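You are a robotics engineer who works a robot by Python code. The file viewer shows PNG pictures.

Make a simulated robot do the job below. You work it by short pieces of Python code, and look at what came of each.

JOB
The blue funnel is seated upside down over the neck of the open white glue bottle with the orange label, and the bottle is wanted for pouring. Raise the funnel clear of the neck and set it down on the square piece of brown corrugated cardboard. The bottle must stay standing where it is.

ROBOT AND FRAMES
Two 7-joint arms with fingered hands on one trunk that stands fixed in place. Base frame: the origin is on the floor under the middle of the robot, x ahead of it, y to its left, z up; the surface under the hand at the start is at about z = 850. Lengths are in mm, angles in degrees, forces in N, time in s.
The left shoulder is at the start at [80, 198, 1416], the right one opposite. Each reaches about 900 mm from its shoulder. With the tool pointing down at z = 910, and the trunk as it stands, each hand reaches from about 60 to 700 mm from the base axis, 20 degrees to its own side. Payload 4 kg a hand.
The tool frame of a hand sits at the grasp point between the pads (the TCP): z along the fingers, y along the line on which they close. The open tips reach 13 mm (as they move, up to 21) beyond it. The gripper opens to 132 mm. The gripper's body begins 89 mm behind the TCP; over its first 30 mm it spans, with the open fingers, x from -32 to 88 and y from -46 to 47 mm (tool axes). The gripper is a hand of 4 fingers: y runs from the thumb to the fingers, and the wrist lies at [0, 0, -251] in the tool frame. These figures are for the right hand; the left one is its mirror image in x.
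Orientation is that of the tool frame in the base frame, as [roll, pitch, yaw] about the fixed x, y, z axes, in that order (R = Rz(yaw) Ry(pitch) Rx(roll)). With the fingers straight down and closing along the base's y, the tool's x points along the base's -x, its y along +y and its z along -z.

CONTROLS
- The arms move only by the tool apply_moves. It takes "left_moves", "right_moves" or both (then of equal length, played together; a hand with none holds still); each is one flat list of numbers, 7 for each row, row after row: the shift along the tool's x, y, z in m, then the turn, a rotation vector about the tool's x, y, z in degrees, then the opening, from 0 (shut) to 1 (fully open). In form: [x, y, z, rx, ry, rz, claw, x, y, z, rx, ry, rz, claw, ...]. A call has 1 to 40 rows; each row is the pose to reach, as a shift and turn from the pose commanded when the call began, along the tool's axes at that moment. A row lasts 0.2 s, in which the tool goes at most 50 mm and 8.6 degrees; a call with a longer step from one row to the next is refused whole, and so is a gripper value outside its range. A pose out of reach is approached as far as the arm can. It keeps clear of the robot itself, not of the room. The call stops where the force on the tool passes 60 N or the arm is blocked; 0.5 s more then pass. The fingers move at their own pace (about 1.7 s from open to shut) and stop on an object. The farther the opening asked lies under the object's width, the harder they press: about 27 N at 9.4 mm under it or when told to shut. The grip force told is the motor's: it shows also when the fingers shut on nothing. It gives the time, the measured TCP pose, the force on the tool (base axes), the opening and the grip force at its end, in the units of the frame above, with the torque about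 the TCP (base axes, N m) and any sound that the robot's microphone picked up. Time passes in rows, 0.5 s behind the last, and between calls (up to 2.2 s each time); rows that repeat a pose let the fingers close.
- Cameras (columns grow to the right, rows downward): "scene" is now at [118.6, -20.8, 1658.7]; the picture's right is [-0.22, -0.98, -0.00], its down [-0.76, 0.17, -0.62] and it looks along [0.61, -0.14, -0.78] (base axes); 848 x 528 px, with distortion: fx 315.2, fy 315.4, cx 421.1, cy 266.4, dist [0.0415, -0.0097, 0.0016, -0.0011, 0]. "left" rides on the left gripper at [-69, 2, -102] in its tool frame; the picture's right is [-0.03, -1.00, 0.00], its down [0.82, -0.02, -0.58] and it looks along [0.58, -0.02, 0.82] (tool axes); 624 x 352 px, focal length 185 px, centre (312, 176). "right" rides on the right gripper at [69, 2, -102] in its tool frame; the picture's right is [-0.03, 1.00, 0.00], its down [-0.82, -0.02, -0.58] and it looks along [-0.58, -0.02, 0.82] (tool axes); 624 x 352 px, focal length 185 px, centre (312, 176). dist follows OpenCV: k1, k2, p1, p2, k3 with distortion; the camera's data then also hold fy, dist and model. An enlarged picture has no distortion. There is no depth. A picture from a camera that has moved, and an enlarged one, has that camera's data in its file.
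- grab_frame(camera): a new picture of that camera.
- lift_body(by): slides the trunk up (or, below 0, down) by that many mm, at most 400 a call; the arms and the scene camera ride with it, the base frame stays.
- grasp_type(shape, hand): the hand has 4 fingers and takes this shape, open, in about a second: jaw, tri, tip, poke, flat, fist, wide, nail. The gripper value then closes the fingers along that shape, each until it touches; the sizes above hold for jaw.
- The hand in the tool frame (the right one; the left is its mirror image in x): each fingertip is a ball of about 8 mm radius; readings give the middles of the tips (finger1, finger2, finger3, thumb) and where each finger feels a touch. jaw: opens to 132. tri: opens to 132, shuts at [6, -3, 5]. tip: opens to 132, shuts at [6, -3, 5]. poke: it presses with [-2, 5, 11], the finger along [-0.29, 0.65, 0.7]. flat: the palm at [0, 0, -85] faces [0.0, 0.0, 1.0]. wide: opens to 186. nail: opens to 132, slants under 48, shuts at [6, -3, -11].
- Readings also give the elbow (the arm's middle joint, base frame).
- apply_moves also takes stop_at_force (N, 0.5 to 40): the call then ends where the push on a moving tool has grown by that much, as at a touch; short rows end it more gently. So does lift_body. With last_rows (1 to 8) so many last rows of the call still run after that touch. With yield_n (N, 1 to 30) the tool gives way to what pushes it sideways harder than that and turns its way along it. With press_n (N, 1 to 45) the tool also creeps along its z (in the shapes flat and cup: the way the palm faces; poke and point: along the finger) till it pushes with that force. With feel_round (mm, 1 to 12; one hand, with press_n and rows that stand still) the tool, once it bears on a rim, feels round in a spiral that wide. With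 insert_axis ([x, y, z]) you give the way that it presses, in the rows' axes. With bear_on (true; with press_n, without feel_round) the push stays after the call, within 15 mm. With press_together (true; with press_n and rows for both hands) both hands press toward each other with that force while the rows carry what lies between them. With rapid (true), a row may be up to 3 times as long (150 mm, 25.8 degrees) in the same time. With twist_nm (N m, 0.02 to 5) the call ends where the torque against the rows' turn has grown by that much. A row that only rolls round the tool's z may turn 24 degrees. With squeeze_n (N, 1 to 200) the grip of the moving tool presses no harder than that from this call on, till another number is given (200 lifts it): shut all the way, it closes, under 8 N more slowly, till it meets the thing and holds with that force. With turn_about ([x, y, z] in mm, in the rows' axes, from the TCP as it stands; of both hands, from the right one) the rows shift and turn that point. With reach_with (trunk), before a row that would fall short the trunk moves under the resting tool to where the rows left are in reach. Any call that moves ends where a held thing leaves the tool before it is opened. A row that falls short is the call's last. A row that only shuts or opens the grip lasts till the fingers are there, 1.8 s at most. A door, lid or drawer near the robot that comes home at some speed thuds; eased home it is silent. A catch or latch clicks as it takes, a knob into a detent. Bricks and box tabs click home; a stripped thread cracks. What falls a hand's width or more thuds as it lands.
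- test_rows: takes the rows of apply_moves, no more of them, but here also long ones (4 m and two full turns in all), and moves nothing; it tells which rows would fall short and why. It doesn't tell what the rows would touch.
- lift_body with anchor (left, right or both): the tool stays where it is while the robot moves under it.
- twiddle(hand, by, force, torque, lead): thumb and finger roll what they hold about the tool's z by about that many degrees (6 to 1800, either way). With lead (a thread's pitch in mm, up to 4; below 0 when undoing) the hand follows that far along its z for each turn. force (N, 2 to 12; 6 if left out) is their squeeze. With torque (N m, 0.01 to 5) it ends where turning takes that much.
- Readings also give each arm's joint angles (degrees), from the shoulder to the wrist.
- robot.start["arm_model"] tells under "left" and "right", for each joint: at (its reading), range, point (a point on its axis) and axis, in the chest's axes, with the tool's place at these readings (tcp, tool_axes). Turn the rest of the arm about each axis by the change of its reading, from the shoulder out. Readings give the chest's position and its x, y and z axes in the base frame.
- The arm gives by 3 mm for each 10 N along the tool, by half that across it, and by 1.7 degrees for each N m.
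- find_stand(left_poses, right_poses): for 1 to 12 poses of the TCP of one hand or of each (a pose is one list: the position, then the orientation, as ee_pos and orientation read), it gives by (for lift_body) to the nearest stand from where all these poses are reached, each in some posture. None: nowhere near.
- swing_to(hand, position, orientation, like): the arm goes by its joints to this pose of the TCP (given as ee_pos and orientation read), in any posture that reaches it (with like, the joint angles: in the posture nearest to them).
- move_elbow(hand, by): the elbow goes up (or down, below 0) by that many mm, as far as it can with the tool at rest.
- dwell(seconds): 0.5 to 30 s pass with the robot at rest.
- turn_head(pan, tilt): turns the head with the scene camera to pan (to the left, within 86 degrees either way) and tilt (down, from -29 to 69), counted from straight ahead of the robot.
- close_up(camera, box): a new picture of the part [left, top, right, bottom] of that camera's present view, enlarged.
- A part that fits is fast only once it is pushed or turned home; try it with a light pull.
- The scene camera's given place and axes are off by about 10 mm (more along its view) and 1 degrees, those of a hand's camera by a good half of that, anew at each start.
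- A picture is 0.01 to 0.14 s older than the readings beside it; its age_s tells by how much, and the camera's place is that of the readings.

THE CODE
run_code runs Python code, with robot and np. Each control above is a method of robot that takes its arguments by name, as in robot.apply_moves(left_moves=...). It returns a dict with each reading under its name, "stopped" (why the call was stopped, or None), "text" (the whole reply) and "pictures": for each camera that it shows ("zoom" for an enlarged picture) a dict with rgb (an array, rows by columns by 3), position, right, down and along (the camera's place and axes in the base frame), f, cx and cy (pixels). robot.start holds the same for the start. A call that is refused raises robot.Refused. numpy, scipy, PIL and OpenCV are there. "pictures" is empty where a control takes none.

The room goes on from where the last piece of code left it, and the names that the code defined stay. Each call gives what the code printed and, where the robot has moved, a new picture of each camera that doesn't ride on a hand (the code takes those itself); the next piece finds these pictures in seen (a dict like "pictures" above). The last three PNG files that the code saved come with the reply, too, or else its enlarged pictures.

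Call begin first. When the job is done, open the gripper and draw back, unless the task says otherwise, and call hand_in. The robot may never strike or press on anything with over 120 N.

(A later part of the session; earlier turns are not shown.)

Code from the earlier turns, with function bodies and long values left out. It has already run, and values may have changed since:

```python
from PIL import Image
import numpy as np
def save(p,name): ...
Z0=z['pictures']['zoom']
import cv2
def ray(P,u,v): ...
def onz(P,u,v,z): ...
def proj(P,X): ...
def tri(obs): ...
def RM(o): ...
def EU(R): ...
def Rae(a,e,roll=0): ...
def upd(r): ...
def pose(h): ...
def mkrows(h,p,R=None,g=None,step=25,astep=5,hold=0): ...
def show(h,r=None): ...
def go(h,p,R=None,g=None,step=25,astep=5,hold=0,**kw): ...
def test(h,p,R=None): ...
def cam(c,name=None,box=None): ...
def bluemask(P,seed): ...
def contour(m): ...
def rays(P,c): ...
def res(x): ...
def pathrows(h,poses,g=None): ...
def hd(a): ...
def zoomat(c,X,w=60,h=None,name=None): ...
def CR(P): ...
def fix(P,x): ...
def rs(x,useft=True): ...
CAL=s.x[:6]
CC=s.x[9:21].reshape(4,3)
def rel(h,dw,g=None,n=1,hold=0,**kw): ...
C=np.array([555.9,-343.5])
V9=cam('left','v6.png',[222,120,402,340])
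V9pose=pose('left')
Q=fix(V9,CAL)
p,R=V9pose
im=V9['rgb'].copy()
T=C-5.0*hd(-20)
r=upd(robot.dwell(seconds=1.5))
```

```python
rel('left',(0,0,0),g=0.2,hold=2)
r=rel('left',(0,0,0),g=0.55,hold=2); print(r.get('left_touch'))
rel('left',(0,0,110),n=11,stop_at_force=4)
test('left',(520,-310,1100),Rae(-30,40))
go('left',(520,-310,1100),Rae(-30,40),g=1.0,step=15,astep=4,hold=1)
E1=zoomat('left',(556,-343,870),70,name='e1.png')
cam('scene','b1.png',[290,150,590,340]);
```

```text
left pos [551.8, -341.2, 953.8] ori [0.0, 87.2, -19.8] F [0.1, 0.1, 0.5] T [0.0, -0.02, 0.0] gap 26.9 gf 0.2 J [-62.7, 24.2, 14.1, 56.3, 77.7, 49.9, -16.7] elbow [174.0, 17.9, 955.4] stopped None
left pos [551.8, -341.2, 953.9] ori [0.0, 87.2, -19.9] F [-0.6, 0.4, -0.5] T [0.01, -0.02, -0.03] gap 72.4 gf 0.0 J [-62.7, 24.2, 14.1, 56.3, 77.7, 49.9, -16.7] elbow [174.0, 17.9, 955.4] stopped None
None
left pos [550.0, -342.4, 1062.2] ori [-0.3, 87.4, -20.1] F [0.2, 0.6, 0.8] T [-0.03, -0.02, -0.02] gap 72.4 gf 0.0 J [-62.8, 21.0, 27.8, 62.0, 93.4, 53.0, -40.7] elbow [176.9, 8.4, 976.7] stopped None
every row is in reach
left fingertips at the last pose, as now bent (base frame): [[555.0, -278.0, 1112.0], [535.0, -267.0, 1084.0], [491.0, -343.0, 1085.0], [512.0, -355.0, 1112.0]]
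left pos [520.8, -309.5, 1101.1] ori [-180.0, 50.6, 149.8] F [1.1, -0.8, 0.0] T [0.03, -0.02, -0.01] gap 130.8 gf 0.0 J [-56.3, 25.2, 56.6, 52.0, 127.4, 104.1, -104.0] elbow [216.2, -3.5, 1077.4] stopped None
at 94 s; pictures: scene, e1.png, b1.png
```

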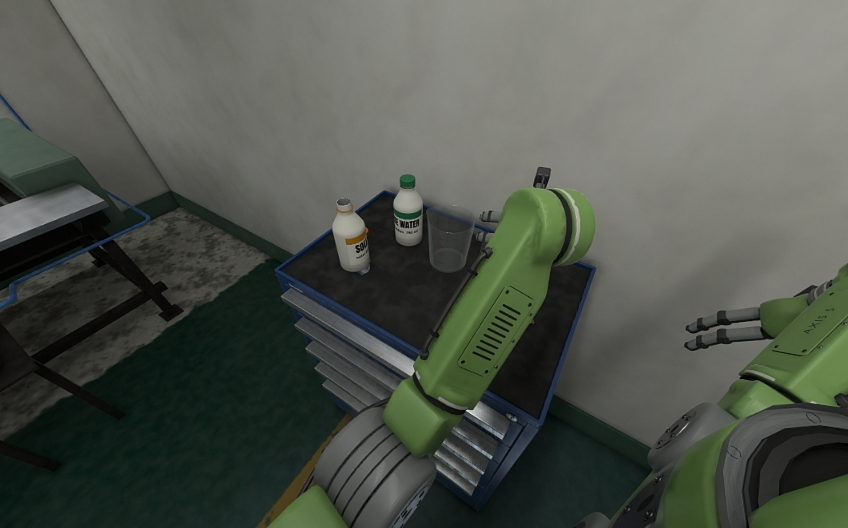

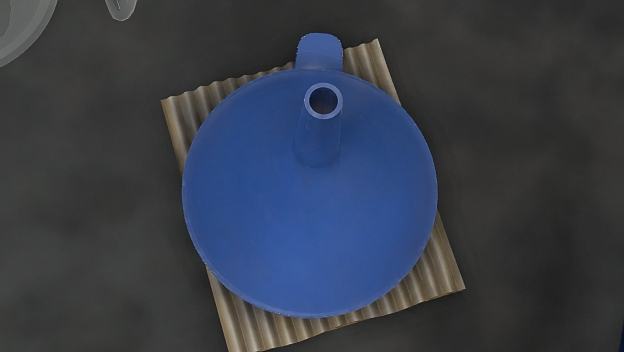

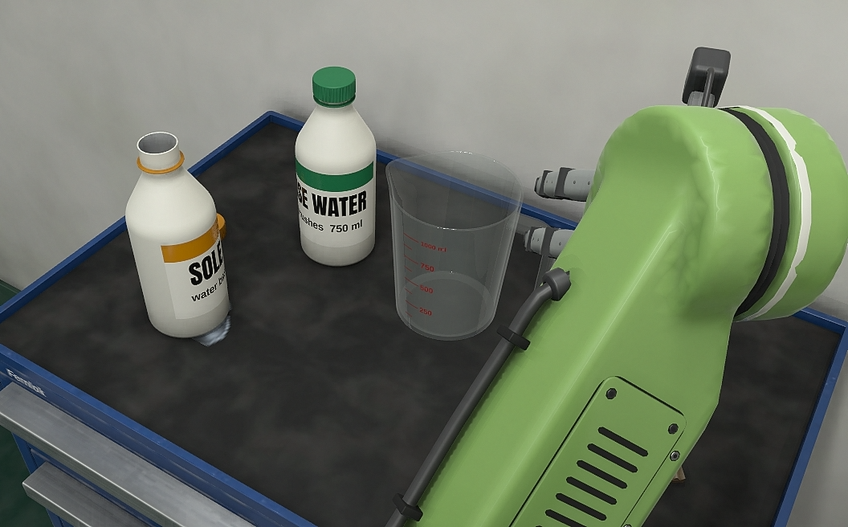

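```python
upd(robot.lift_body(by=200)); show('left')
test('left',(560,230,1280),Rae(10,45))
go('left',(600,-20,1290),Rae(-10,45))
go('left',(560,230,1280),Rae(10,45))
upd(robot.turn_head(pan=-12.7,tilt=51.3))
upd(robot.dwell(seconds=2))
ZE=cam('scene','ze.png',[300,180,540,340])
print('glue foot',onz(Z0,229,321,850))
```

```text
left pos [521.5, -309.6, 1300.2] ori [180.0, 50.5, 149.7] F [0.6, 0.2, 0.5] T [0.01, -0.05, 0.01] gap 130.8 gf 0.0 J [-56.2, 25.6, 57.0, 51.1, 127.3, 104.5, -104.3] elbow [213.0, -5.2, 1274.0] stopped None
every row is in reach
left fingertips at the last pose, as now bent (base frame): [[562.0, 306.0, 1290.0], [537.0, 302.0, 1264.0], [563.0, 156.0, 1265.0], [588.0, 161.0, 1290.0]]
left pos [597.3, -17.4, 1288.5] ori [-179.6, 44.9, 170.2] F [-0.8, -0.6, 0.7] T [0.0, 0.0, -0.02] gap 130.8 gf 0.0 J [-28.2, 0.9, 76.5, 65.6, 124.4, 123.4, -121.7] elbow [234.6, 116.2, 1243.6] stopped None
left pos [561.1, 228.2, 1281.2] ori [179.8, 45.2, -170.4] F [-0.5, 0.1, -0.8] T [-0.02, 0.0, 0.0] gap 130.8 gf 0.0 J [0.1, -19.3, 85.2, 82.1, 126.1, 129.5, -131.5] elbow [192.5, 197.1, 1219.2] stopped None
glue foot [743.7  34.4 850. ]
at 106 s; pictures: scene, ze.png
```

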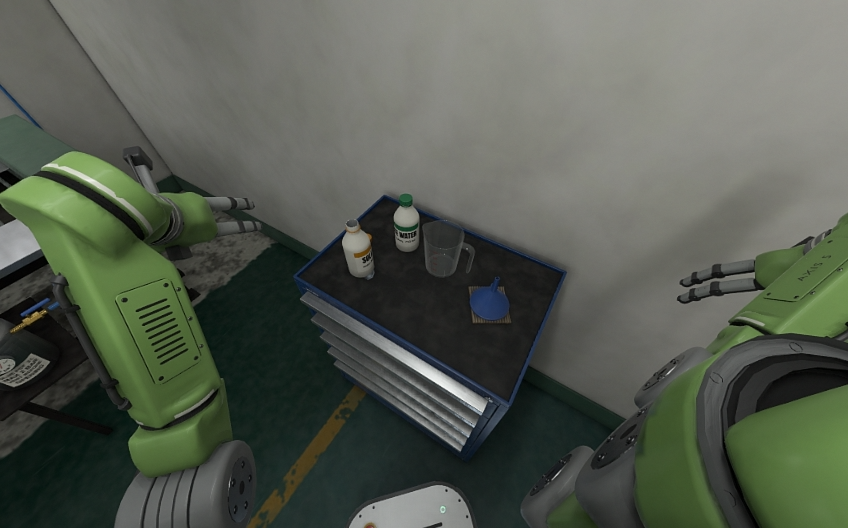

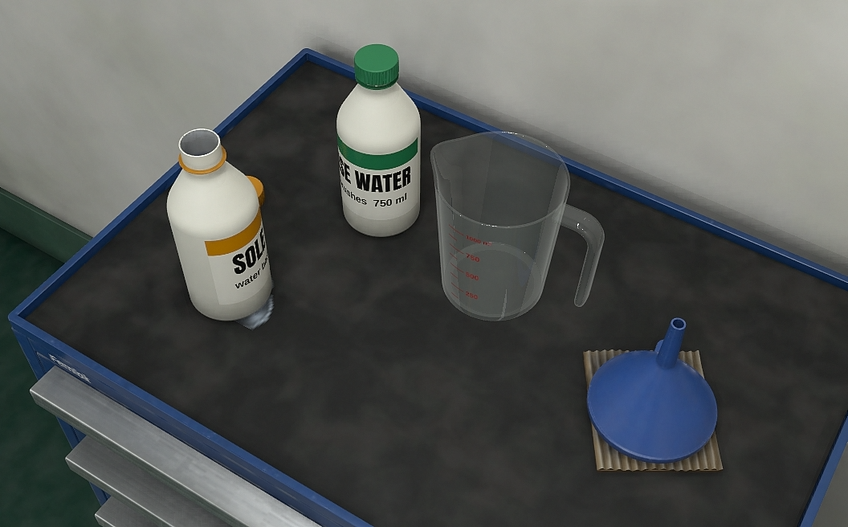

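Request:
hand_in()

```text
Handed in.
```

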